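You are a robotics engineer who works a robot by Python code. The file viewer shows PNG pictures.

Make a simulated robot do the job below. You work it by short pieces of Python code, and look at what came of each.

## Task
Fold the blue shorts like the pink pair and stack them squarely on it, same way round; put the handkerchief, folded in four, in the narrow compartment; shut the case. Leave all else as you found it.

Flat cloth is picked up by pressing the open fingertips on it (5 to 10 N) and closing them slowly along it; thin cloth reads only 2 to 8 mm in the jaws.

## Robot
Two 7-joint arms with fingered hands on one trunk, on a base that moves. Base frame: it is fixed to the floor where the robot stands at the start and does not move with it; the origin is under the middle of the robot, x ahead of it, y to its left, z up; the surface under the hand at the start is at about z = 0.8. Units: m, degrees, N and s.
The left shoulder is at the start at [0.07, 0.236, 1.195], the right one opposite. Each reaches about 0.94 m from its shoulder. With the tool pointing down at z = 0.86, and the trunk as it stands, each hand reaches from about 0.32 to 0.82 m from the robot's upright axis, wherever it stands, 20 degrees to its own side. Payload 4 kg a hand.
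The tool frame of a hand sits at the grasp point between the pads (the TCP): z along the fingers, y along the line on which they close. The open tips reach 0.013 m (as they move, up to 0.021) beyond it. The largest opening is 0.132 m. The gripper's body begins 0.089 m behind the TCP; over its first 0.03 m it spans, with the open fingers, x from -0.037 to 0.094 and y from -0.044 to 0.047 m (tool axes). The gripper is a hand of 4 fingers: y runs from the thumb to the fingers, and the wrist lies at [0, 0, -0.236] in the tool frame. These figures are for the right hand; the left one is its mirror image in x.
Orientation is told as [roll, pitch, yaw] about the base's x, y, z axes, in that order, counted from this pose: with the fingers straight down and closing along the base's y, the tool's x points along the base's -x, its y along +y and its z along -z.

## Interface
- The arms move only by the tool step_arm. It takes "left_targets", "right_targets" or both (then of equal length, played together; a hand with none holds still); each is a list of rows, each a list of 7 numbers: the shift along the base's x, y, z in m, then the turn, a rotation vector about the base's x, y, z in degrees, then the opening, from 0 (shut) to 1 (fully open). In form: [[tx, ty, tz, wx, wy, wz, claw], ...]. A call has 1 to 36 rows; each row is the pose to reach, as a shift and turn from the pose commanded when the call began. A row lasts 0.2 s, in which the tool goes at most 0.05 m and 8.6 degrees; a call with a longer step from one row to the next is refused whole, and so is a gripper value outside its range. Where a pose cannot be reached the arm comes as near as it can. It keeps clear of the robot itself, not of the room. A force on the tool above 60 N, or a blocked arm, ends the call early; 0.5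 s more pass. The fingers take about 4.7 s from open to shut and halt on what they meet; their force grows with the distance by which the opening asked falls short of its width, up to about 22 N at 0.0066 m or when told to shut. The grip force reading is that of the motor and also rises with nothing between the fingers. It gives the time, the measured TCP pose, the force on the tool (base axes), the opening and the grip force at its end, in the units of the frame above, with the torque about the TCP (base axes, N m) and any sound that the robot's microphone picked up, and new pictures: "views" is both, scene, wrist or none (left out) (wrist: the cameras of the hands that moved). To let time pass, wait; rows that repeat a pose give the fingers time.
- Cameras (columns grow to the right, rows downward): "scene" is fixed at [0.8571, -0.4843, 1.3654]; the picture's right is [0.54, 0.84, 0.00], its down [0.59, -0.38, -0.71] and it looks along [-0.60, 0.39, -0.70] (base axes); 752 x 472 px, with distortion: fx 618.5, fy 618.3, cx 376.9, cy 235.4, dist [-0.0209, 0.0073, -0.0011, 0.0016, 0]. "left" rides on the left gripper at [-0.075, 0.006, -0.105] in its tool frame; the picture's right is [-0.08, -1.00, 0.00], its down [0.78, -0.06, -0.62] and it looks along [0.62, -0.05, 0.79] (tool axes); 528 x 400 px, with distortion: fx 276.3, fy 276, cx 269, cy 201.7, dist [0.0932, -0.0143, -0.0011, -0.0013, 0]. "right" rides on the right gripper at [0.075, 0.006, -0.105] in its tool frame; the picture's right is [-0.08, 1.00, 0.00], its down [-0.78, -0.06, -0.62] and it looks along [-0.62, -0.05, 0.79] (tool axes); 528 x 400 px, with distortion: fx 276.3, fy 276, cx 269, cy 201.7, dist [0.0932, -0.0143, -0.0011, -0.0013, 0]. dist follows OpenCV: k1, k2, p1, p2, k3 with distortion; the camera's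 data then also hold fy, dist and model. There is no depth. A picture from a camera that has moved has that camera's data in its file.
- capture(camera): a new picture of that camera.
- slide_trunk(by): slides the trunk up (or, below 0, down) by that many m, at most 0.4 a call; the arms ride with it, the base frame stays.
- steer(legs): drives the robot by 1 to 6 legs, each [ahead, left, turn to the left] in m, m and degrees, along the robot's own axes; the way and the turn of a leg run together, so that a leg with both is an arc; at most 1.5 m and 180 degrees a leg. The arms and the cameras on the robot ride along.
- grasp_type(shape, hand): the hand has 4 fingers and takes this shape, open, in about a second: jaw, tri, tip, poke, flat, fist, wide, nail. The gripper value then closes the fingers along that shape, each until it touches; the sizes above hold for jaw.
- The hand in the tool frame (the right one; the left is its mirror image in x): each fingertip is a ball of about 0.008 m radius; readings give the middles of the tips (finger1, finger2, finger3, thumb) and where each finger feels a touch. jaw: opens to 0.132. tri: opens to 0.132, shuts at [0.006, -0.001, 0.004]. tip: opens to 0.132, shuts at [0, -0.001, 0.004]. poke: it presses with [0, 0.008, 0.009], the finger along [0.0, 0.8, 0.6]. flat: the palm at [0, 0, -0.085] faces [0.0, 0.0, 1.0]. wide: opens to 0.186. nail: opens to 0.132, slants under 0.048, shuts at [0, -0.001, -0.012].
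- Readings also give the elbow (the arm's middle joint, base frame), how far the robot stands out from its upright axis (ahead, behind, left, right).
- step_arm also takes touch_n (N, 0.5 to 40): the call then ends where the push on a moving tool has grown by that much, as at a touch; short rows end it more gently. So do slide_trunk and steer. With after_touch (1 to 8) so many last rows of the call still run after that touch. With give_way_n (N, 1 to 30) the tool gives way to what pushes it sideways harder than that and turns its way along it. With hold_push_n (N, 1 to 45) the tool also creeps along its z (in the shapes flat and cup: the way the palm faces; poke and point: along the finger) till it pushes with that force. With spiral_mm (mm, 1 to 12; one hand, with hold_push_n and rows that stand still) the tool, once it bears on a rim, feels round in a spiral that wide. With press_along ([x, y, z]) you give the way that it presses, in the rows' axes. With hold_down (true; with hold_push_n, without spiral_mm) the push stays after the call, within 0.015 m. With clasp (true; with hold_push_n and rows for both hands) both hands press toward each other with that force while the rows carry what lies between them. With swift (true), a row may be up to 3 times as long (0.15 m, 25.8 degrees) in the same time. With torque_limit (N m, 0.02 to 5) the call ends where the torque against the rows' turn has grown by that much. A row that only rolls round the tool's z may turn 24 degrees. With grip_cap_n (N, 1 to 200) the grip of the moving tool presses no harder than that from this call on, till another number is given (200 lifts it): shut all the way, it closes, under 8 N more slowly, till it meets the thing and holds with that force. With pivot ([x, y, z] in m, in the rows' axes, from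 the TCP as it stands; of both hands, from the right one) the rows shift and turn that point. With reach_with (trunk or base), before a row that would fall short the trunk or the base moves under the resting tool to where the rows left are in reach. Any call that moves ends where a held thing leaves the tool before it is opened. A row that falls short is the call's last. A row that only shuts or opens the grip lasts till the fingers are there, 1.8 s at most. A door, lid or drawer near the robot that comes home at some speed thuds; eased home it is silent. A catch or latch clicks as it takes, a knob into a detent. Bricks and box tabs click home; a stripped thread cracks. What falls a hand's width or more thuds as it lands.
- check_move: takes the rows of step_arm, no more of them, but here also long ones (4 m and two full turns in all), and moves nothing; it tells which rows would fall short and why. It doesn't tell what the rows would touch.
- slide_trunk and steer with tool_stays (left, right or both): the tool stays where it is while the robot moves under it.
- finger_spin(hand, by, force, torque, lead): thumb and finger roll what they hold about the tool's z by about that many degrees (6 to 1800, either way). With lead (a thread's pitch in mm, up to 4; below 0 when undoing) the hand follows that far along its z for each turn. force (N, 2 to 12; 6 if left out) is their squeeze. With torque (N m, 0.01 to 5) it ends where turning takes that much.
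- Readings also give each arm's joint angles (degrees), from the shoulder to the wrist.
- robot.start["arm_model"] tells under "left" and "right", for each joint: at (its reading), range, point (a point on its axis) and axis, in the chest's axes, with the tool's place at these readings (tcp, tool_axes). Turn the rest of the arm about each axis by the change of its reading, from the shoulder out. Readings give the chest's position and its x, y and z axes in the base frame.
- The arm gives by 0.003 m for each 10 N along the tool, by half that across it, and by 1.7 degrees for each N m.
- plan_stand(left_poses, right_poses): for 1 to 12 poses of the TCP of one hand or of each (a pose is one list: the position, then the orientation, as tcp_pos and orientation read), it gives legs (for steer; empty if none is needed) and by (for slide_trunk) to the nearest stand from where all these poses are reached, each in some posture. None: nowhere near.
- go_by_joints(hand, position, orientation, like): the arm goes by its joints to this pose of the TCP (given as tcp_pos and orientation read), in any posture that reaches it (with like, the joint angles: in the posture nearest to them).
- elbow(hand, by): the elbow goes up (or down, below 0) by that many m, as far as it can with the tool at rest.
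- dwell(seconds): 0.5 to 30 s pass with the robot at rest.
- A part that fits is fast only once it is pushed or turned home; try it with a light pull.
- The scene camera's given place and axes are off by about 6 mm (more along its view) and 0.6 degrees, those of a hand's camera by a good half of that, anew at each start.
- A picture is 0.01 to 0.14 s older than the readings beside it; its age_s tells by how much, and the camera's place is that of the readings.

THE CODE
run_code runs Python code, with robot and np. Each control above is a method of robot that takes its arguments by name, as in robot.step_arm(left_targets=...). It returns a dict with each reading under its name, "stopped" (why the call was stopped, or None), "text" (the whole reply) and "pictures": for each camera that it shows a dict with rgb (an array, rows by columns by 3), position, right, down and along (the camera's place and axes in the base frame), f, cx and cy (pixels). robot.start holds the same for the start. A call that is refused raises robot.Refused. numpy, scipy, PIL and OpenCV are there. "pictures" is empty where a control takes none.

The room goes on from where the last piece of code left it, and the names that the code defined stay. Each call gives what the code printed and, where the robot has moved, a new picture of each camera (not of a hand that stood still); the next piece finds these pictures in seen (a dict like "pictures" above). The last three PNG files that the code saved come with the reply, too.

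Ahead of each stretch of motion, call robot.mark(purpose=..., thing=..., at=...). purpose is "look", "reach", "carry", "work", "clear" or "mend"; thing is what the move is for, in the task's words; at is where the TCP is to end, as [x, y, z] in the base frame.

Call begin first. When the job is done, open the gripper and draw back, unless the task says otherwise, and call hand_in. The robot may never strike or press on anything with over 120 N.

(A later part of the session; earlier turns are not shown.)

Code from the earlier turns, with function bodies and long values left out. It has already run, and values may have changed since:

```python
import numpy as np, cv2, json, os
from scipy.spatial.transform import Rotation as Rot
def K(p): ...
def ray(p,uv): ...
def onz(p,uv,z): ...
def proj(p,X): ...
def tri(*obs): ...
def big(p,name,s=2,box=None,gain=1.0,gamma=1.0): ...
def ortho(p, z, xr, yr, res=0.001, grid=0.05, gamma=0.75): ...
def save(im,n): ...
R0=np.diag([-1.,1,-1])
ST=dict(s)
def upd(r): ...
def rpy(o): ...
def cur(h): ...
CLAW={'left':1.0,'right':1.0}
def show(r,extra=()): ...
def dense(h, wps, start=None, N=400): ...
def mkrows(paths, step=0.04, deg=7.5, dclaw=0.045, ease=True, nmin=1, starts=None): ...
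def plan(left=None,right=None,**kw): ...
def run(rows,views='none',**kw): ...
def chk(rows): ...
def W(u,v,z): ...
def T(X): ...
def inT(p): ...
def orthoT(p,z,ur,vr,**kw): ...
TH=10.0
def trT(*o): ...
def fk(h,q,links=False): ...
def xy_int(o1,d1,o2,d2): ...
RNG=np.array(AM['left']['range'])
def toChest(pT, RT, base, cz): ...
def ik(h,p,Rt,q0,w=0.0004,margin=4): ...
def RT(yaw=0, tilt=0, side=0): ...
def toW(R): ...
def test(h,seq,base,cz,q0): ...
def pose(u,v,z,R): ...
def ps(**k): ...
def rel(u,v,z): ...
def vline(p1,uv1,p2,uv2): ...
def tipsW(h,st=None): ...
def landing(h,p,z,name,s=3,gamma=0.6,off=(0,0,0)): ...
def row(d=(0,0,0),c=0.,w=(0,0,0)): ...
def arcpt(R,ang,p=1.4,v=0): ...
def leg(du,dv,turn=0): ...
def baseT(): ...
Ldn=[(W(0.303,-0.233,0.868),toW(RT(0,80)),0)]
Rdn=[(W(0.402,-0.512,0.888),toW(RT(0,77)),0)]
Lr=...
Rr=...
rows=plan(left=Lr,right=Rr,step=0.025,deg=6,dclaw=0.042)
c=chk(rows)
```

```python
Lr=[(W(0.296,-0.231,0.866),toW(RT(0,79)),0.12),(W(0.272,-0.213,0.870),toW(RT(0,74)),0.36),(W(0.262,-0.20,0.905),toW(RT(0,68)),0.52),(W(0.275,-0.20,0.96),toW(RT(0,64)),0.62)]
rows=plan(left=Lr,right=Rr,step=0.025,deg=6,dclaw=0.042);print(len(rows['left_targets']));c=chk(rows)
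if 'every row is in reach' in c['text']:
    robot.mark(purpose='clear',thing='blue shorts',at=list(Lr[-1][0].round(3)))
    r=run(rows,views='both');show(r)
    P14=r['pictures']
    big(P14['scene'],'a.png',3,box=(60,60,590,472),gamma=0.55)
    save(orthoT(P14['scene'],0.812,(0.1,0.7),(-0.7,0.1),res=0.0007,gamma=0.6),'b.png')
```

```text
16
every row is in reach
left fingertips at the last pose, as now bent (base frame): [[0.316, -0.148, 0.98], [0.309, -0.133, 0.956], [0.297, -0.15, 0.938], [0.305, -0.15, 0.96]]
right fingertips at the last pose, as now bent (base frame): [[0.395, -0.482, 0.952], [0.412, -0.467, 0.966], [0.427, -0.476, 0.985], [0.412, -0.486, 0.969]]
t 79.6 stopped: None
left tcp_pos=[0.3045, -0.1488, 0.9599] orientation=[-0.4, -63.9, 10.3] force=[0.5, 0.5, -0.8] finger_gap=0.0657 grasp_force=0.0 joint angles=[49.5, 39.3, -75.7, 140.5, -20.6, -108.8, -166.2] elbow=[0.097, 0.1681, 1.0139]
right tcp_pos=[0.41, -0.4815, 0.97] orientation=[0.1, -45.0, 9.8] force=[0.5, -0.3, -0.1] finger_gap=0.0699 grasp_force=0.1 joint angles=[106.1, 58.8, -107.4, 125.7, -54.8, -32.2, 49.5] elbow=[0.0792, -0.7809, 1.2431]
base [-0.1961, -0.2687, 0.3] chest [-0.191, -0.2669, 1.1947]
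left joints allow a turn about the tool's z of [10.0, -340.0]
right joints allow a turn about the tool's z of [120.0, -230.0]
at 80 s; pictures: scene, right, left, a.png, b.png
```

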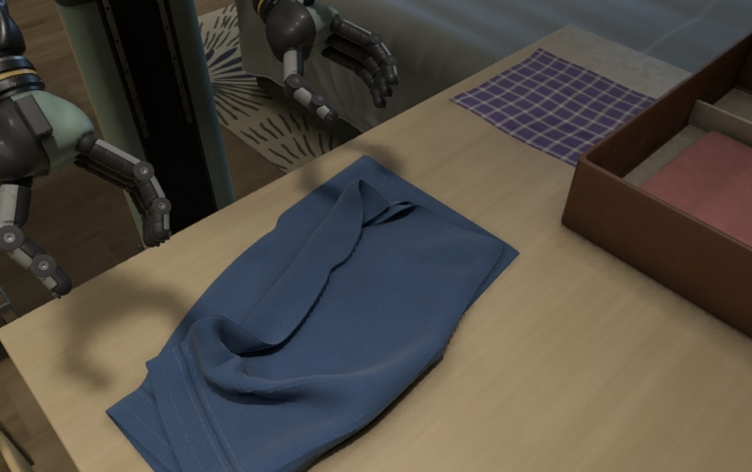

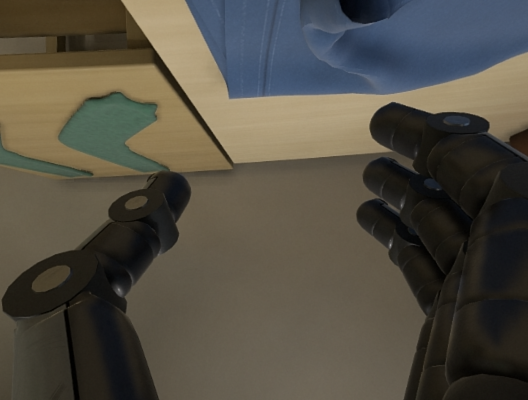

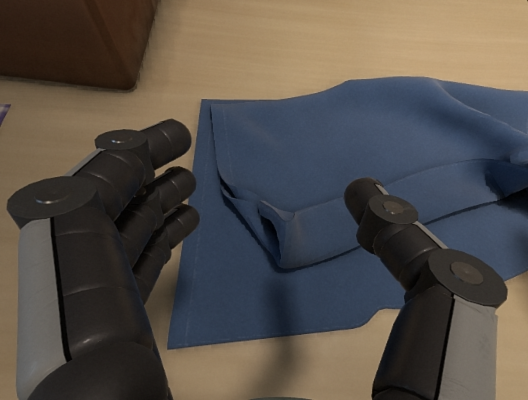

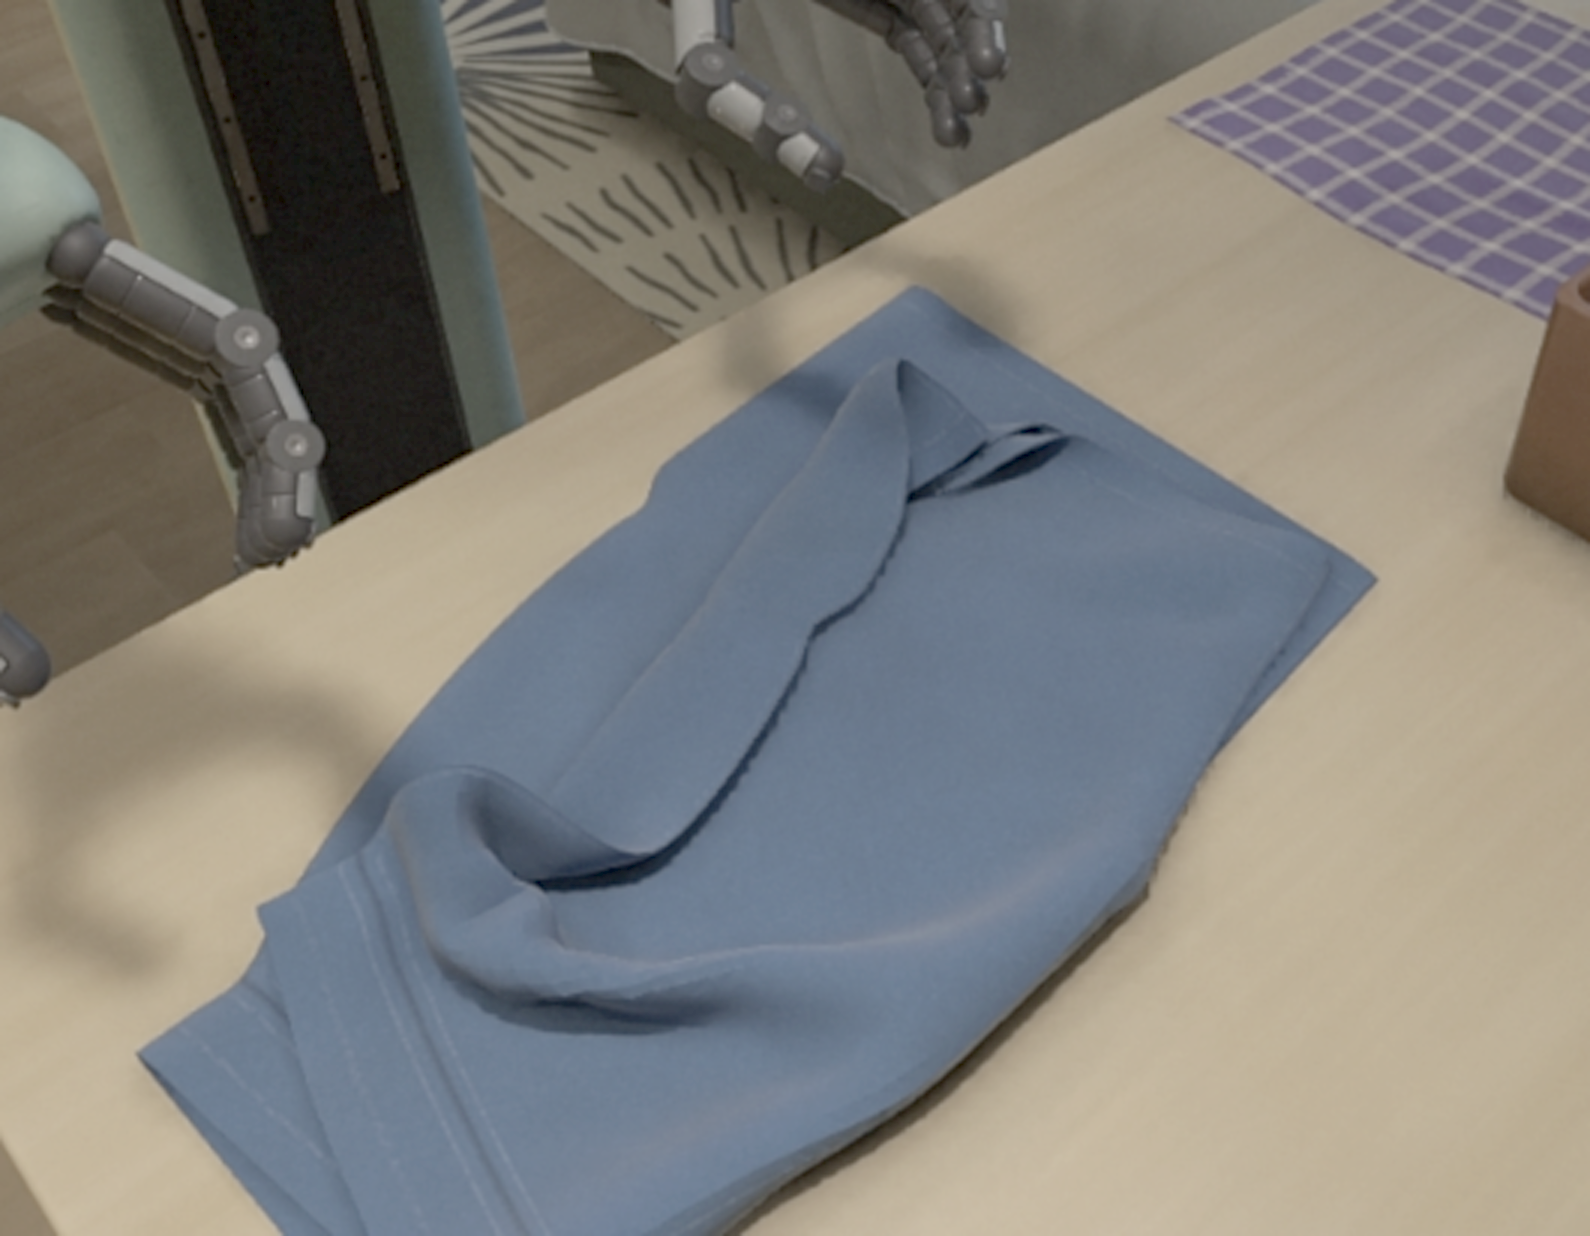

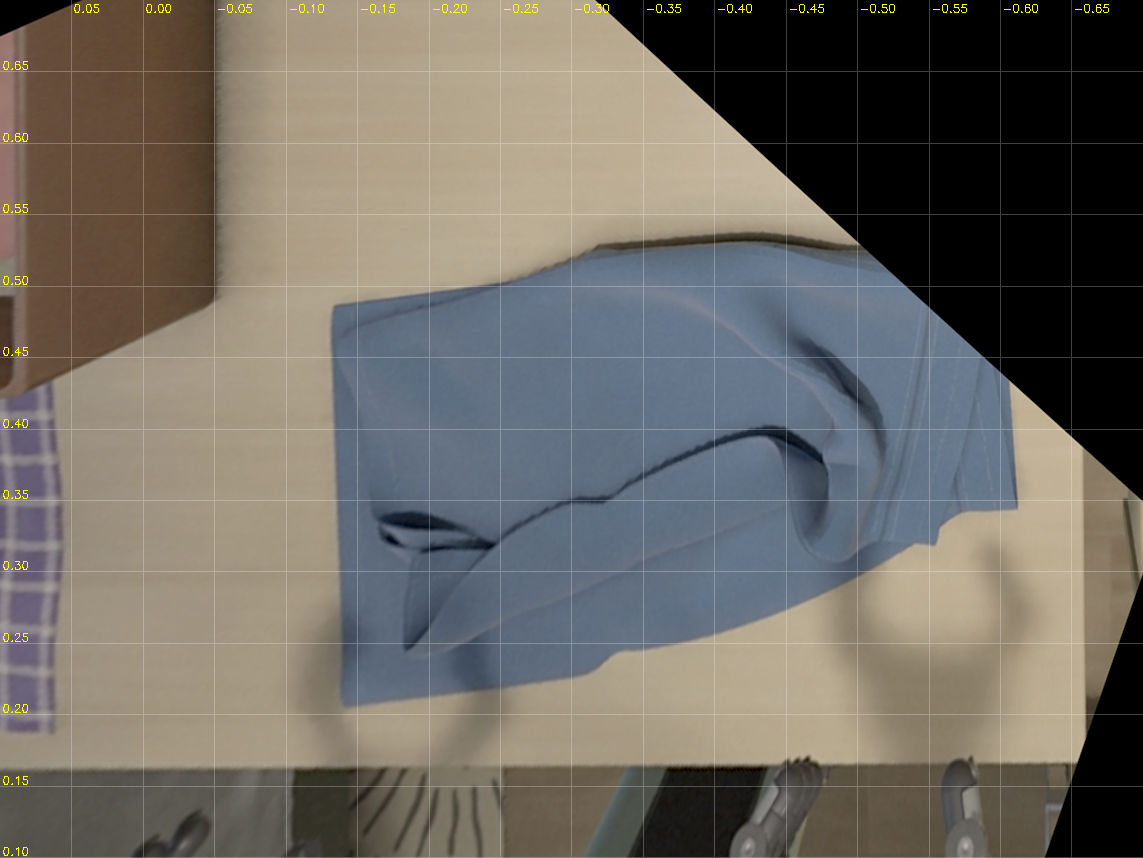

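```python
S14=P14['scene'];L14=P14['left'];R14=P14['right']
big(S14,'a.png',9,box=(300,160,450,280),gamma=0.5,gain=1.3)
big(L14,'b.png',7,box=(180,140,370,300),gamma=0.5,gain=1.3)
big(S14,'c.png',7,box=(100,290,310,472),gamma=0.5,gain=1.3)
```

```text
at 80 s; pictures: a.png, b.png, c.png
```

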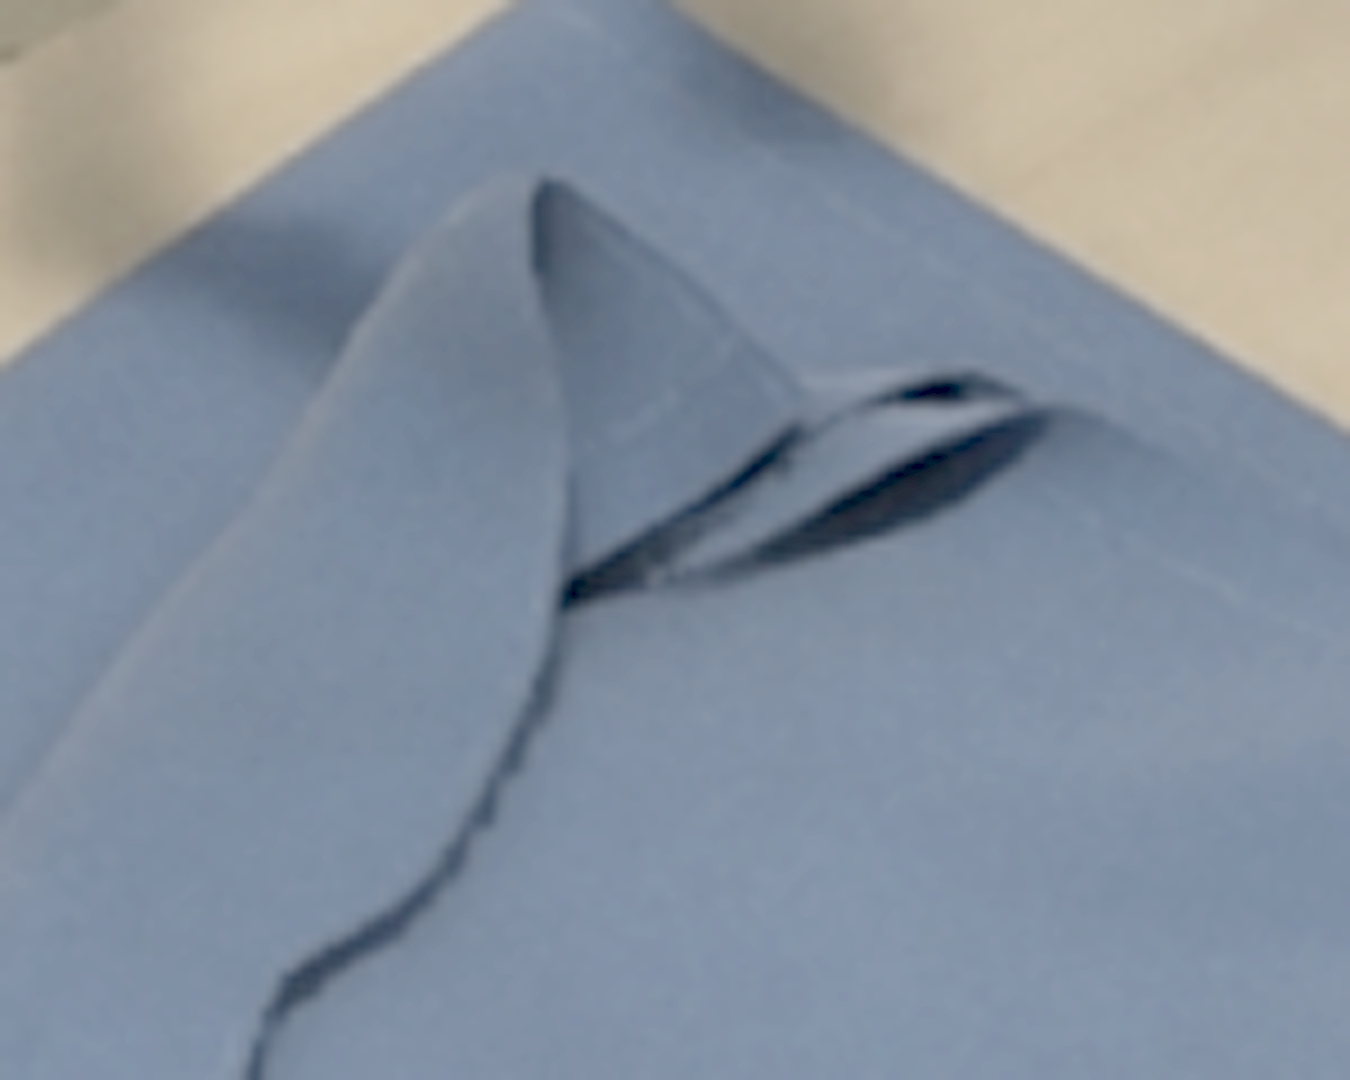

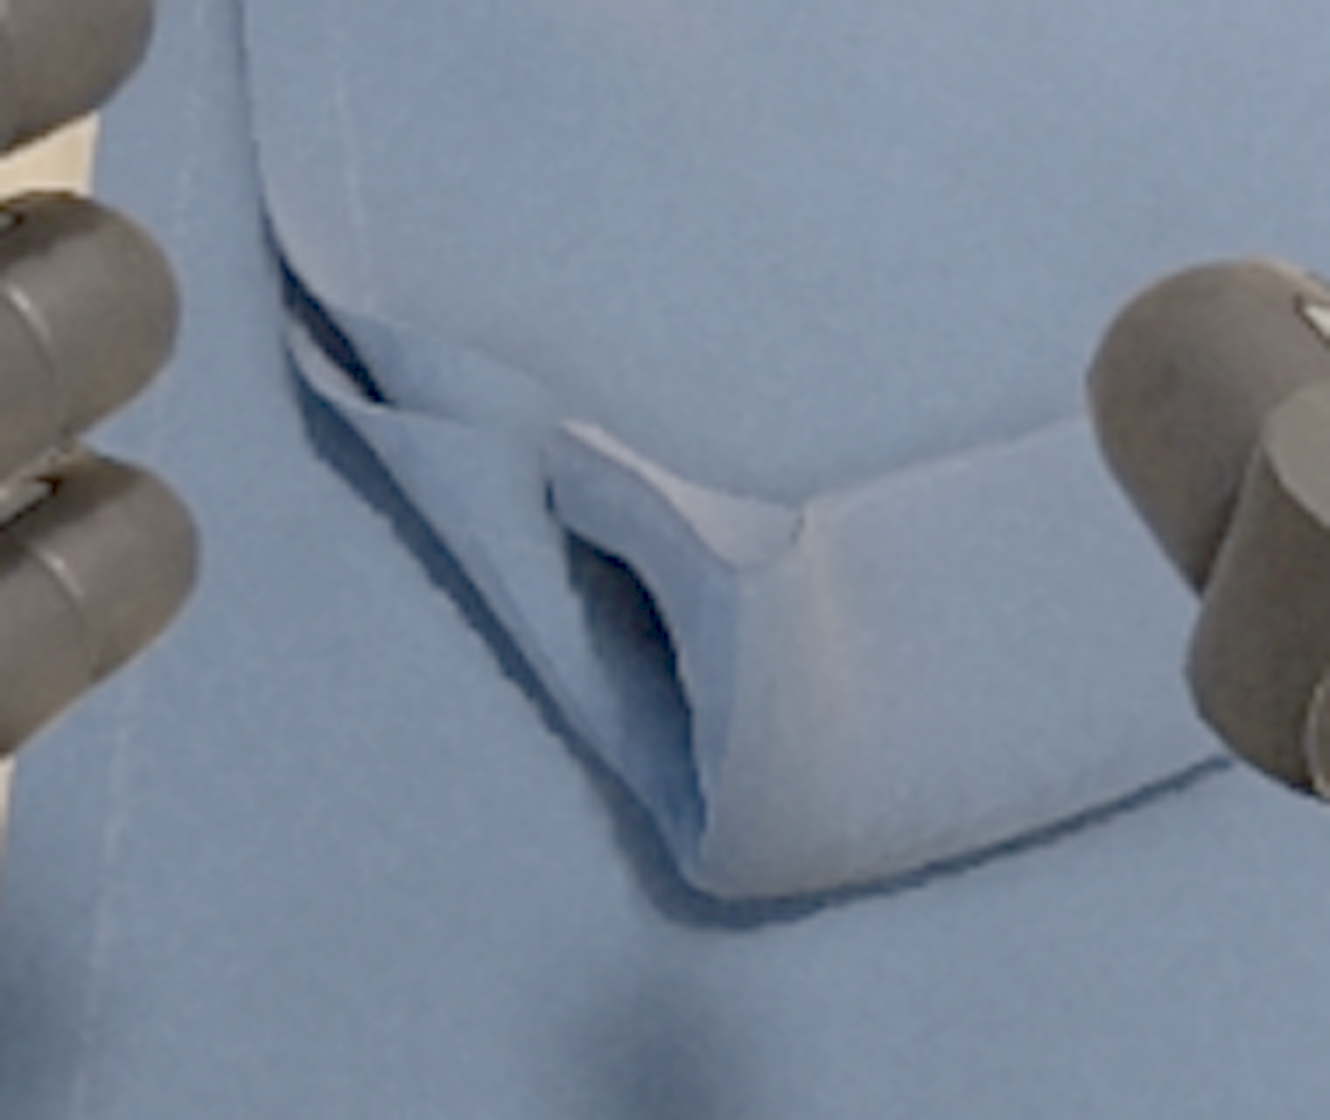

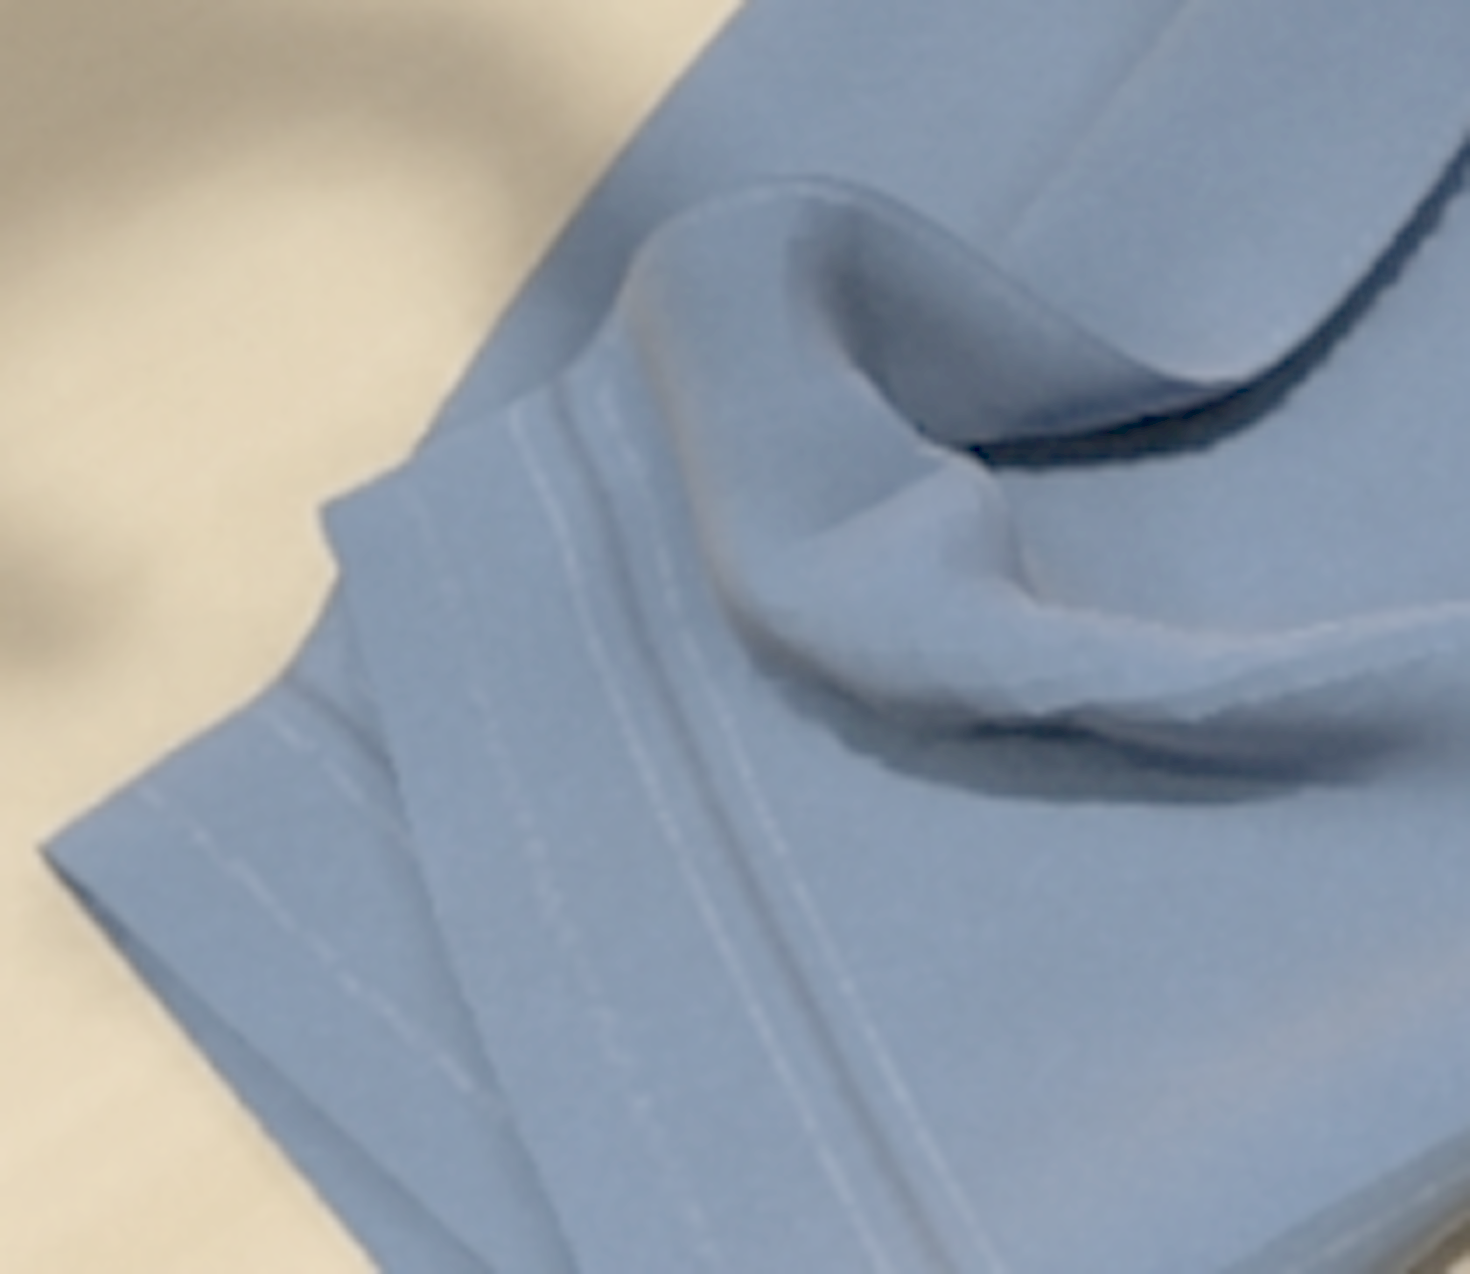

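```python
def sa(x,y): return (300+x/9,160+y/9)
def lb(x,y): return (180+x/7,140+y/7)
def sc(x,y): return (100+x/7,290+y/7)
for nm,a in[('apex',sa(545,180)),('corner',sa(800,420)),('hem loop',sa(1050,410)),('hem loop2',sa(975,375))]:
    for b in[(565,425),(545,450),(735,570),(800,510),(700,870),(290,300),(290,350)]:
        X,e=trT((S14,a),(L14,lb(*b)))
        if max(e)<5: print(nm,b,X,e)
print('lip notch',[ (z,T(onz(S14,sa(280,990),z)).round(3)) for z in(0.815,0.825)])
print('lip far',[ (z,T(onz(S14,sc(1230,380),z)).round(3)) for z in(0.82,0.83)])
print('bunch top',[ (z,T(onz(S14,sc(800,180),z)).round(3)) for z in(0.83,0.85)])
print('top waist corner',[ (z,T(onz(S14,sc(320,512),z)).round(3)) for z in(0.812,0.825)])
print('bottom waist corner',T(onz(S14,sc(40,850),0.808)).round(3))
print('waist fold corner (right cam)',[(z,T(onz(R14,(229,98),z)).round(3)) for z in(0.81,0.82)])
big(R14,'a.png',4,box=(160,0,528,180),gamma=0.5)
big(L14,'b.png',4,box=(150,60,528,360),gamma=0.5)
save(orthoT(L14,0.815,(0.15,0.6),(-0.6,-0.05),res=0.0005,gamma=0.6),'c.png')
```

```text
apex (735, 570) [ 0.2952 -0.222   0.8632] [np.float64(2.4), np.float64(3.8)]
apex (800, 510) [ 0.3009 -0.228   0.8698] [np.float64(1.8), np.float64(2.8)]
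corner (565, 425) [ 0.329  -0.2027  0.8288] [np.float64(2.8), np.float64(3.8)]
corner (545, 450) [ 0.3265 -0.2002  0.8256] [np.float64(2.9), np.float64(3.8)]
lip notch [(0.815, array([ 0.353, -0.326,  0.815])), (0.825, array([ 0.36 , -0.331,  0.825]))]
lip far [(0.82, array([ 0.399, -0.441,  0.82 ])), (0.83, array([ 0.406, -0.444,  0.83 ]))]
bunch top [(0.83, array([ 0.329, -0.471,  0.83 ])), (0.85, array([ 0.345, -0.477,  0.85 ]))]
top waist corner [(0.812, array([ 0.32 , -0.555,  0.812])), (0.825, array([ 0.331, -0.556,  0.825]))]
bottom waist corner [ 0.342 -0.612  0.808]
waist fold corner (right cam) [(0.81, array([ 0.538, -0.602,  0.81 ])), (0.82, array([ 0.519, -0.598,  0.82 ]))]
at 80 s; pictures: a.png, b.png, c.png
```

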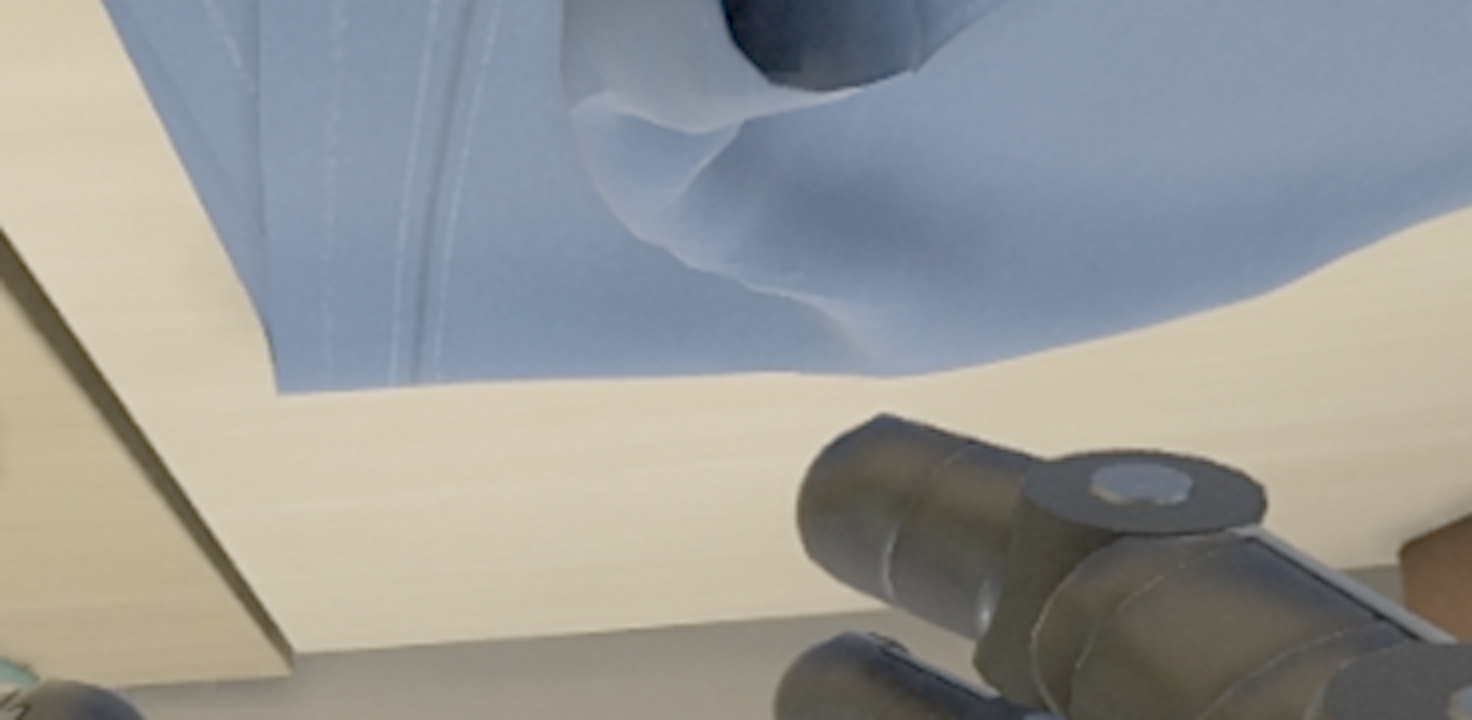

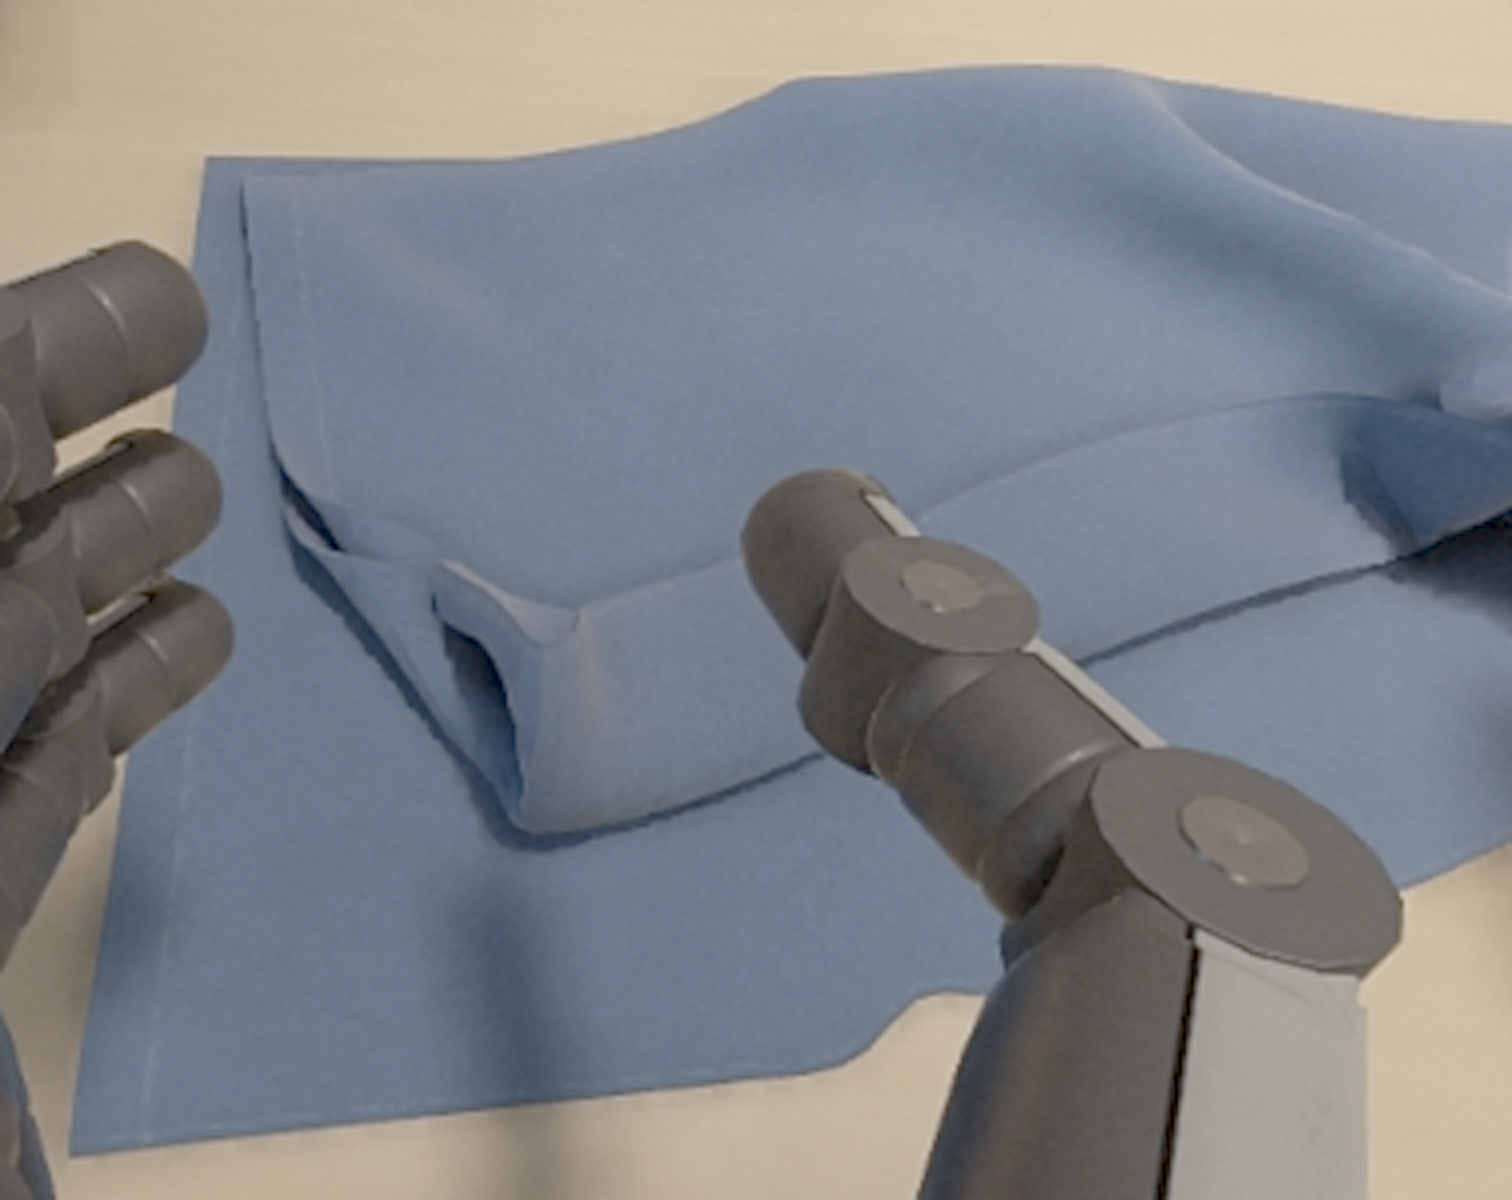

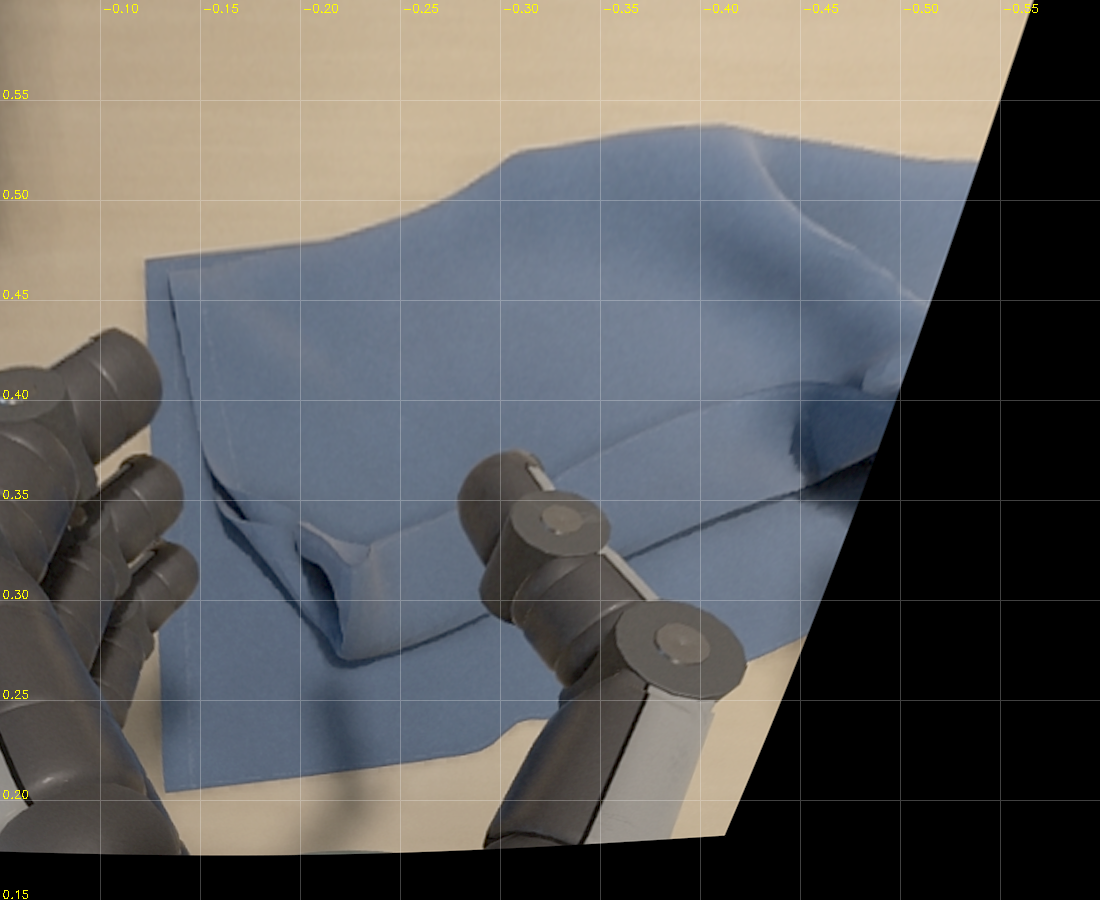

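```python
def sim(h,qa,qb,n=9):
    b=baseT();Rb=Rot.from_euler('z',b[2],degrees=True).as_matrix();o=np.array([b[0],b[1],ST['chest position'][2]])
    for t in np.linspace(0,1,n):
        p,R,pts,_=fk(h,np.array(qa)+(np.array(qb)-np.array(qa))*t,True)
        print(round(t,2),(Rb@p+o).round(2),(Rb@R[:,2]).round(2),'elbow',(Rb@pts[3]+o).round(2))
def sols(h,p,R,base=None,cz=None,n=25,seed=0):
    base=tuple(baseT()) if base is None else base;cz=cz or ST['chest position'][2]
    pc,Rc=toChest(p,R.as_matrix()@R0,base,cz);rng=np.random.default_rng(seed);out=[]
    for i in range(n):
        q,e,a=ik(h,pc,Rc,rng.uniform(RNG[:,0],RNG[:,1]))
        if e<0.001 and a<0.3: out.append((np.minimum(q-RNG[:,0],RNG[:,1]-q).min().round(0),q.round(0),(fk(h,q,True)[2][3][2]+cz).round(2)))
    for o in sorted(out,key=lambda x:x[2]): print(o)
sols('left',(0.345,-0.228,0.96),RT(57));print();sols('left',(0.30,-0.20,0.82),RT(57))
print(ST['left_joint angles'])
```

```text
(np.float64(4.0), array([ 110.,   18., -109.,   84.,  -80.,   21.,  -49.]), np.float64(1.3))
(np.float64(4.0), array([ 110.,   18., -109.,   84.,  -80.,   21.,  -49.]), np.float64(1.3))
(np.float64(4.0), array([ 110.,   18., -109.,   84.,  -80.,   21.,  -49.]), np.float64(1.3))
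(np.float64(4.0), array([ 110.,   18., -109.,   84.,  -80.,   21.,  -49.]), np.float64(1.3))
(np.float64(4.0), array([ 110.,   18., -109.,   84.,  -80.,   21.,  -49.]), np.float64(1.3))
(np.float64(4.0), array([ 130.,    7., -143.,   92.,  -42.,   39.,  -31.]), np.float64(1.4))

(np.float64(4.0), array([  89.,   27., -100.,   94.,  -80.,   -1.,  -46.]), np.float64(1.18))
(np.float64(4.0), array([  89.,   27., -100.,   94.,  -80.,   -1.,  -46.]), np.float64(1.18))
(np.float64(4.0), array([  89.,   27., -100.,   94.,  -80.,   -1.,  -46.]), np.float64(1.18))
(np.float64(4.0), array([  89.,   27., -100.,   94.,  -80.,   -1.,  -46.]), np.float64(1.18))
(np.float64(4.0), array([ 116.,   12., -143.,  100.,  -40.,   18.,  -29.]), np.float64(1.32))
[49.5, 39.3, -75.7, 140.5, -20.6, -108.8, -166.2]
at 80 s; pictures: none, as the robot has not moved
```

```python
pc,Rc=toChest((0.345,-0.228,0.96),RT(57).as_matrix()@R0,tuple(baseT()),1.195)
qb,e,a=ik('left',pc,Rc,[120,16,-124,88,-62,30,-40]);print(qb.round(0),e,a)
sim('left',ST['left_joint angles'],qb)
```

```text
[ 121.   14. -126.   88.  -64.   30.  -42.] 9.214598159064704e-09 6.630604639980261e-06
0.0 [ 0.27 -0.2   0.96] [ 0.9  -0.01 -0.44] elbow [0.12 0.15 1.01]
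0.12 [ 0.28 -0.28  0.95] [ 0.87 -0.26 -0.43] elbow [0.15 0.13 1.04]
0.25 [ 0.29 -0.34  0.94] [ 0.76 -0.45 -0.47] elbow [0.17 0.1  1.08]
0.38 [ 0.29 -0.38  0.91] [ 0.62 -0.54 -0.57] elbow [0.19 0.08 1.12]
0.5 [ 0.29 -0.38  0.88] [ 0.47 -0.54 -0.7 ] elbow [0.2  0.07 1.16]
0.62 [ 0.3  -0.36  0.87] [ 0.33 -0.44 -0.84] elbow [0.21 0.05 1.21]
0.75 [ 0.32 -0.32  0.87] [ 0.22 -0.28 -0.93] elbow [0.21 0.03 1.26]
0.88 [ 0.33 -0.27  0.9 ] [ 0.11 -0.12 -0.99] elbow [0.19 0.02 1.31]
1.0 [ 0.34 -0.23  0.96] [-0.  0. -1.] elbow [0.18 0.   1.35]
at 80 s; pictures: none, as the robot has not moved
```

```python
for wp in([(W(0.35,-0.228,0.93),toW(RT(57,0)),0.62)],
          [(W(0.36,-0.21,0.96),toW(RT(40,50)),0.62),(W(0.35,-0.228,0.92),toW(RT(57,0)),0.62)],
          [(W(0.42,-0.21,0.96),toW(RT(57,55)),0.62),(W(0.35,-0.228,0.90),toW(RT(57,0)),0.62)]):
    c=chk(plan(left=wp))
```

```text
left hand would fall short: row 4, 5, 6, 7, 8, 9, 10, 11, 12, 13 (row 4: joint 6, 7 at its end (1 is at the shoulder); short by 0.007 m and 8.0 degrees; another posture of the arm reaches the last pose; with reach_with the robot looks for a place from which the rows are in reach)
left fingertips at the last pose, as now bent (base frame): [[0.35, -0.124, 0.924], [0.341, -0.146, 0.924], [0.332, -0.167, 0.924], [0.43, -0.184, 0.926]]
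left hand would fall short: row 9, 10, 11, 12, 13, 14 (row 9: joint 6, 7 at its end (1 is at the shoulder); short by 0.002 m and 4.0 degrees; another posture of the arm reaches the last pose; with reach_with the robot looks for a place from which the rows are in reach)
left fingertips at the last pose, as now bent (base frame): [[0.35, -0.124, 0.914], [0.341, -0.146, 0.914], [0.332, -0.167, 0.914], [0.43, -0.184, 0.916]]
left hand would fall short: row 13, 14, 15, 16 (row 13: joint 6, 7 at its end (1 is at the shoulder); short by 0.01 m and 5.0 degrees; another posture of the arm reaches the last pose; with reach_with the robot looks for a place from which the rows are in reach)
left fingertips at the last pose, as now bent (base frame): [[0.35, -0.124, 0.894], [0.341, -0.146, 0.894], [0.332, -0.167, 0.894], [0.43, -0.184, 0.896]]
at 80 s; pictures: scene, left
```

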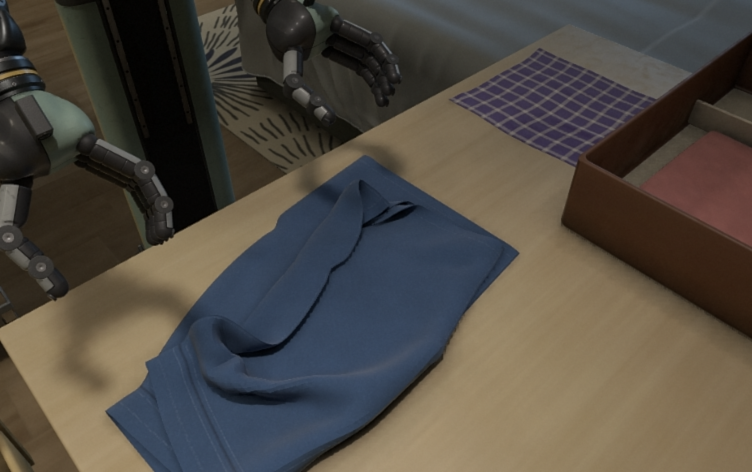

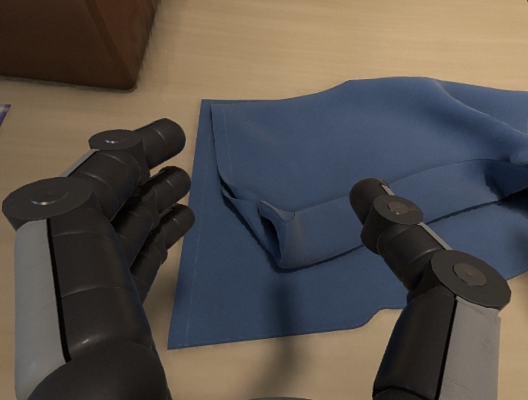

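```python
tgt=W(0.345,-0.215,0.97)
robot.mark(purpose='mend',thing='blue shorts, tucked hem corner',at=list(tgt.round(3)))
r=upd(robot.go_by_joints(hand='left',position=list(tgt),orientation=[0,0,57+TH],like=[121,14,-126,88,-64,30,-42]));show(r)
if r['stopped'] is None:
    r=upd(robot.grasp_type(shape='tip',hand='left'));CLAW['left']=1.0;print(r['left_fingertips'],r['left_finger_gap'])
```

```text
t 83.4 stopped: None
left tcp_pos=[0.3768, -0.152, 0.9702] orientation=[-0.1, 0.0, 66.9] force=[0.0, -0.5, -0.4] finger_gap=0.0809 grasp_force=0.1 joint angles=[121.6, 17.3, -123.6, 90.9, -66.1, 29.4, -42.5] elbow=[0.171, 0.0501, 1.3589]
right tcp_pos=[0.4098, -0.481, 0.9698] orientation=[0.0, -45.0, 9.8] force=[0.5, -0.3, 0.0] finger_gap=0.0797 grasp_force=0.0 joint angles=[106.0, 58.7, -107.4, 125.8, -54.9, -32.4, 49.7] elbow=[0.0801, -0.7809, 1.2439]
base [-0.1961, -0.2687, 0.3] chest [-0.1902, -0.2671, 1.1958]
[[-0.0226, 0.0975, -0.0072], [-0.0002, 0.0746, 0.0058], [0.0234, 0.0977, -0.0078], [-0.0001, -0.0732, 0.0038]] 0.1317
at 84 s; pictures: scene, left
```

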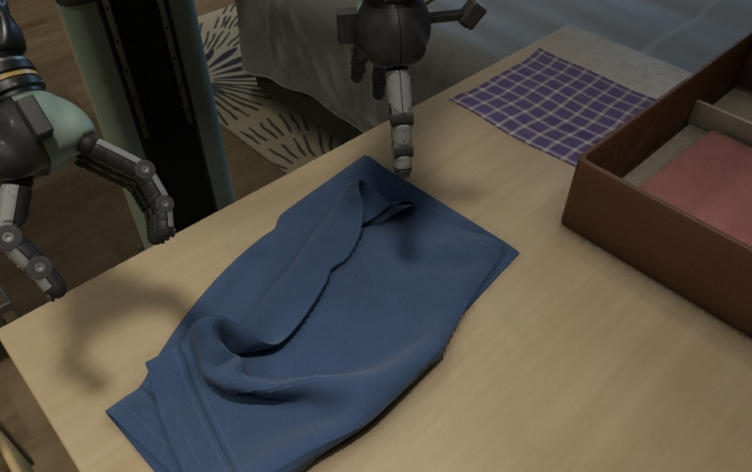

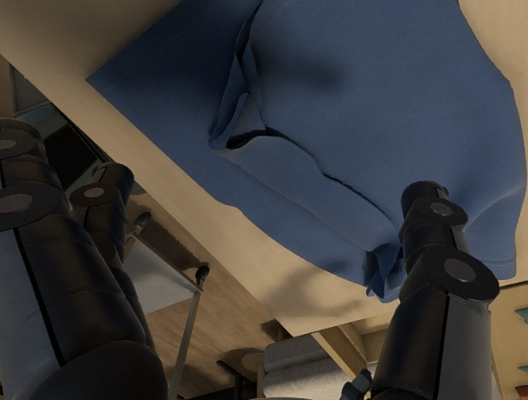

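```python
P15=dict(seen);L15=P15['left']
im=L15['rgb'][40:200,170:330];sc_=8
im=cv2.resize(im,None,fx=sc_,fy=sc_,interpolation=cv2.INTER_CUBIC);im=(np.clip(im/255*1.5,0,1)**0.55*255).astype(np.uint8)
for X,col in[(W(0.329,-0.203,0.829),(255,0,0)),(W(0.298,-0.226,0.866),(255,255,0)),(W(0.272,-0.222,0.815),(0,255,0))]:
    a=(proj(L15,X)[0]-[170,40])*sc_+3.5;cv2.circle(im,tuple(a.astype(int)),7,col,2)
# epipolar line of the scene's corner and apex
for uv,col in[(sa(800,420),(255,0,0)),(sa(545,180),(255,255,0))]:
    pts=np.array([onz(S14,uv,z) for z in np.arange(0.81,0.881,0.01)])
    for a in (proj(L15,pts)-[170,40])*sc_+3.5: cv2.circle(im,tuple(a.astype(int)),2,col,-1)
save(im,'a.png')
```

```text
at 84 s; pictures: a.png
```

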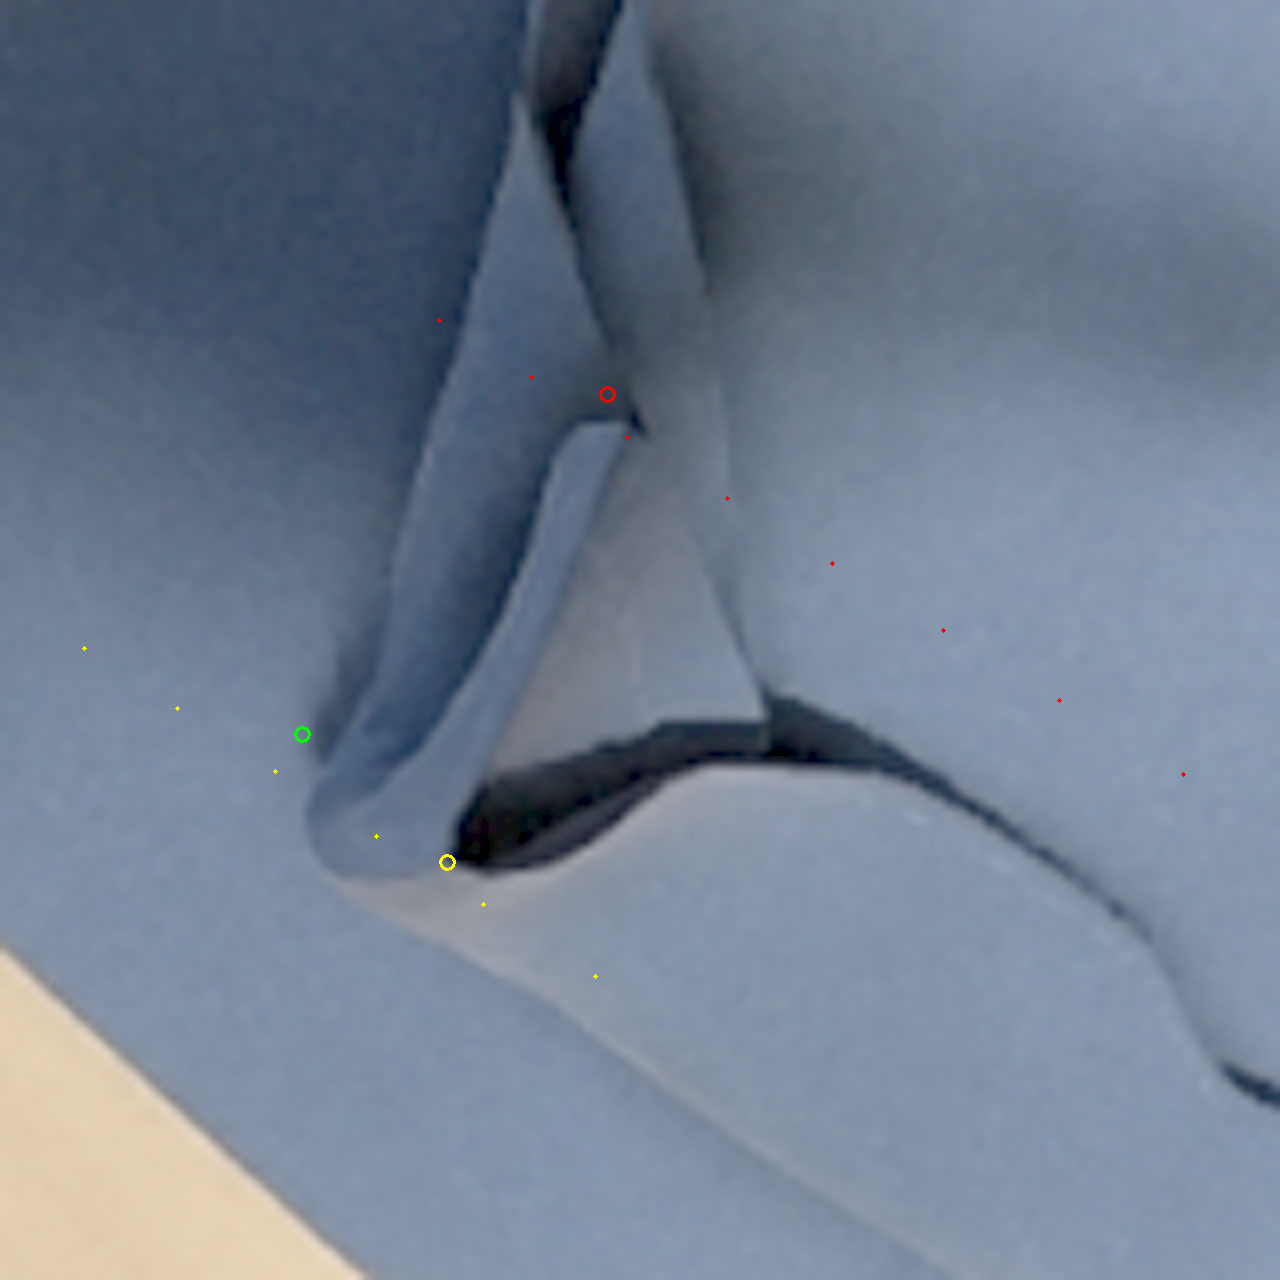

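```python
def RY(yaw,roll=0,pitch=0): return Rot.from_euler('xyz',[roll,pitch,yaw],degrees=True)
rows=plan(left=[(W(0.346,-0.230,0.915),toW(RY(55,4)),0.45),(W(0.346,-0.2385,0.868),toW(RY(55,7)),0.25)],dclaw=0.04)
robot.mark(purpose='mend',thing='blue shorts, tucked hem corner',at=list(W(0.346,-0.2385,0.82).round(3)))
r=run(rows,views='both');show(r);print([T(t).round(4) for t in tipsW('left')])
landing('left',r['pictures']['left'],0.825,'a.png',s=3)
big(r['pictures']['scene'],'b.png',7,box=(290,110,470,270),gamma=0.5,gain=1.3)
```

```text
t 88.8 stopped: None
left tcp_pos=[0.3818, -0.1749, 0.8677] orientation=[7.0, -0.1, 65.0] force=[0.0, -0.3, 0.0] finger_gap=0.0326 grasp_force=0.0 joint angles=[109.2, 7.2, -128.0, 77.6, -64.3, 30.5, -46.8] elbow=[0.2081, -0.009, 1.292]
right tcp_pos=[0.4098, -0.4811, 0.9697] orientation=[0.0, -45.0, 9.8] force=[0.5, -0.3, -0.1] finger_gap=0.0797 grasp_force=0.1 joint angles=[106.0, 58.6, -107.4, 125.9, -55.0, -32.4, 49.8] elbow=[0.0801, -0.7809, 1.2439]
base [-0.1961, -0.2687, 0.3] chest [-0.19, -0.2673, 1.1957]
left joints allow a turn about the tool's z of [130.0, -230.0]
[array([ 0.2783, -0.1635,  0.8905]), array([ 0.329 , -0.2267,  0.8665]), array([ 0.2518, -0.2003,  0.8893]), array([ 0.367 , -0.2534,  0.8619])]
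at 89 s; pictures: scene, left, a.png, b.png
```

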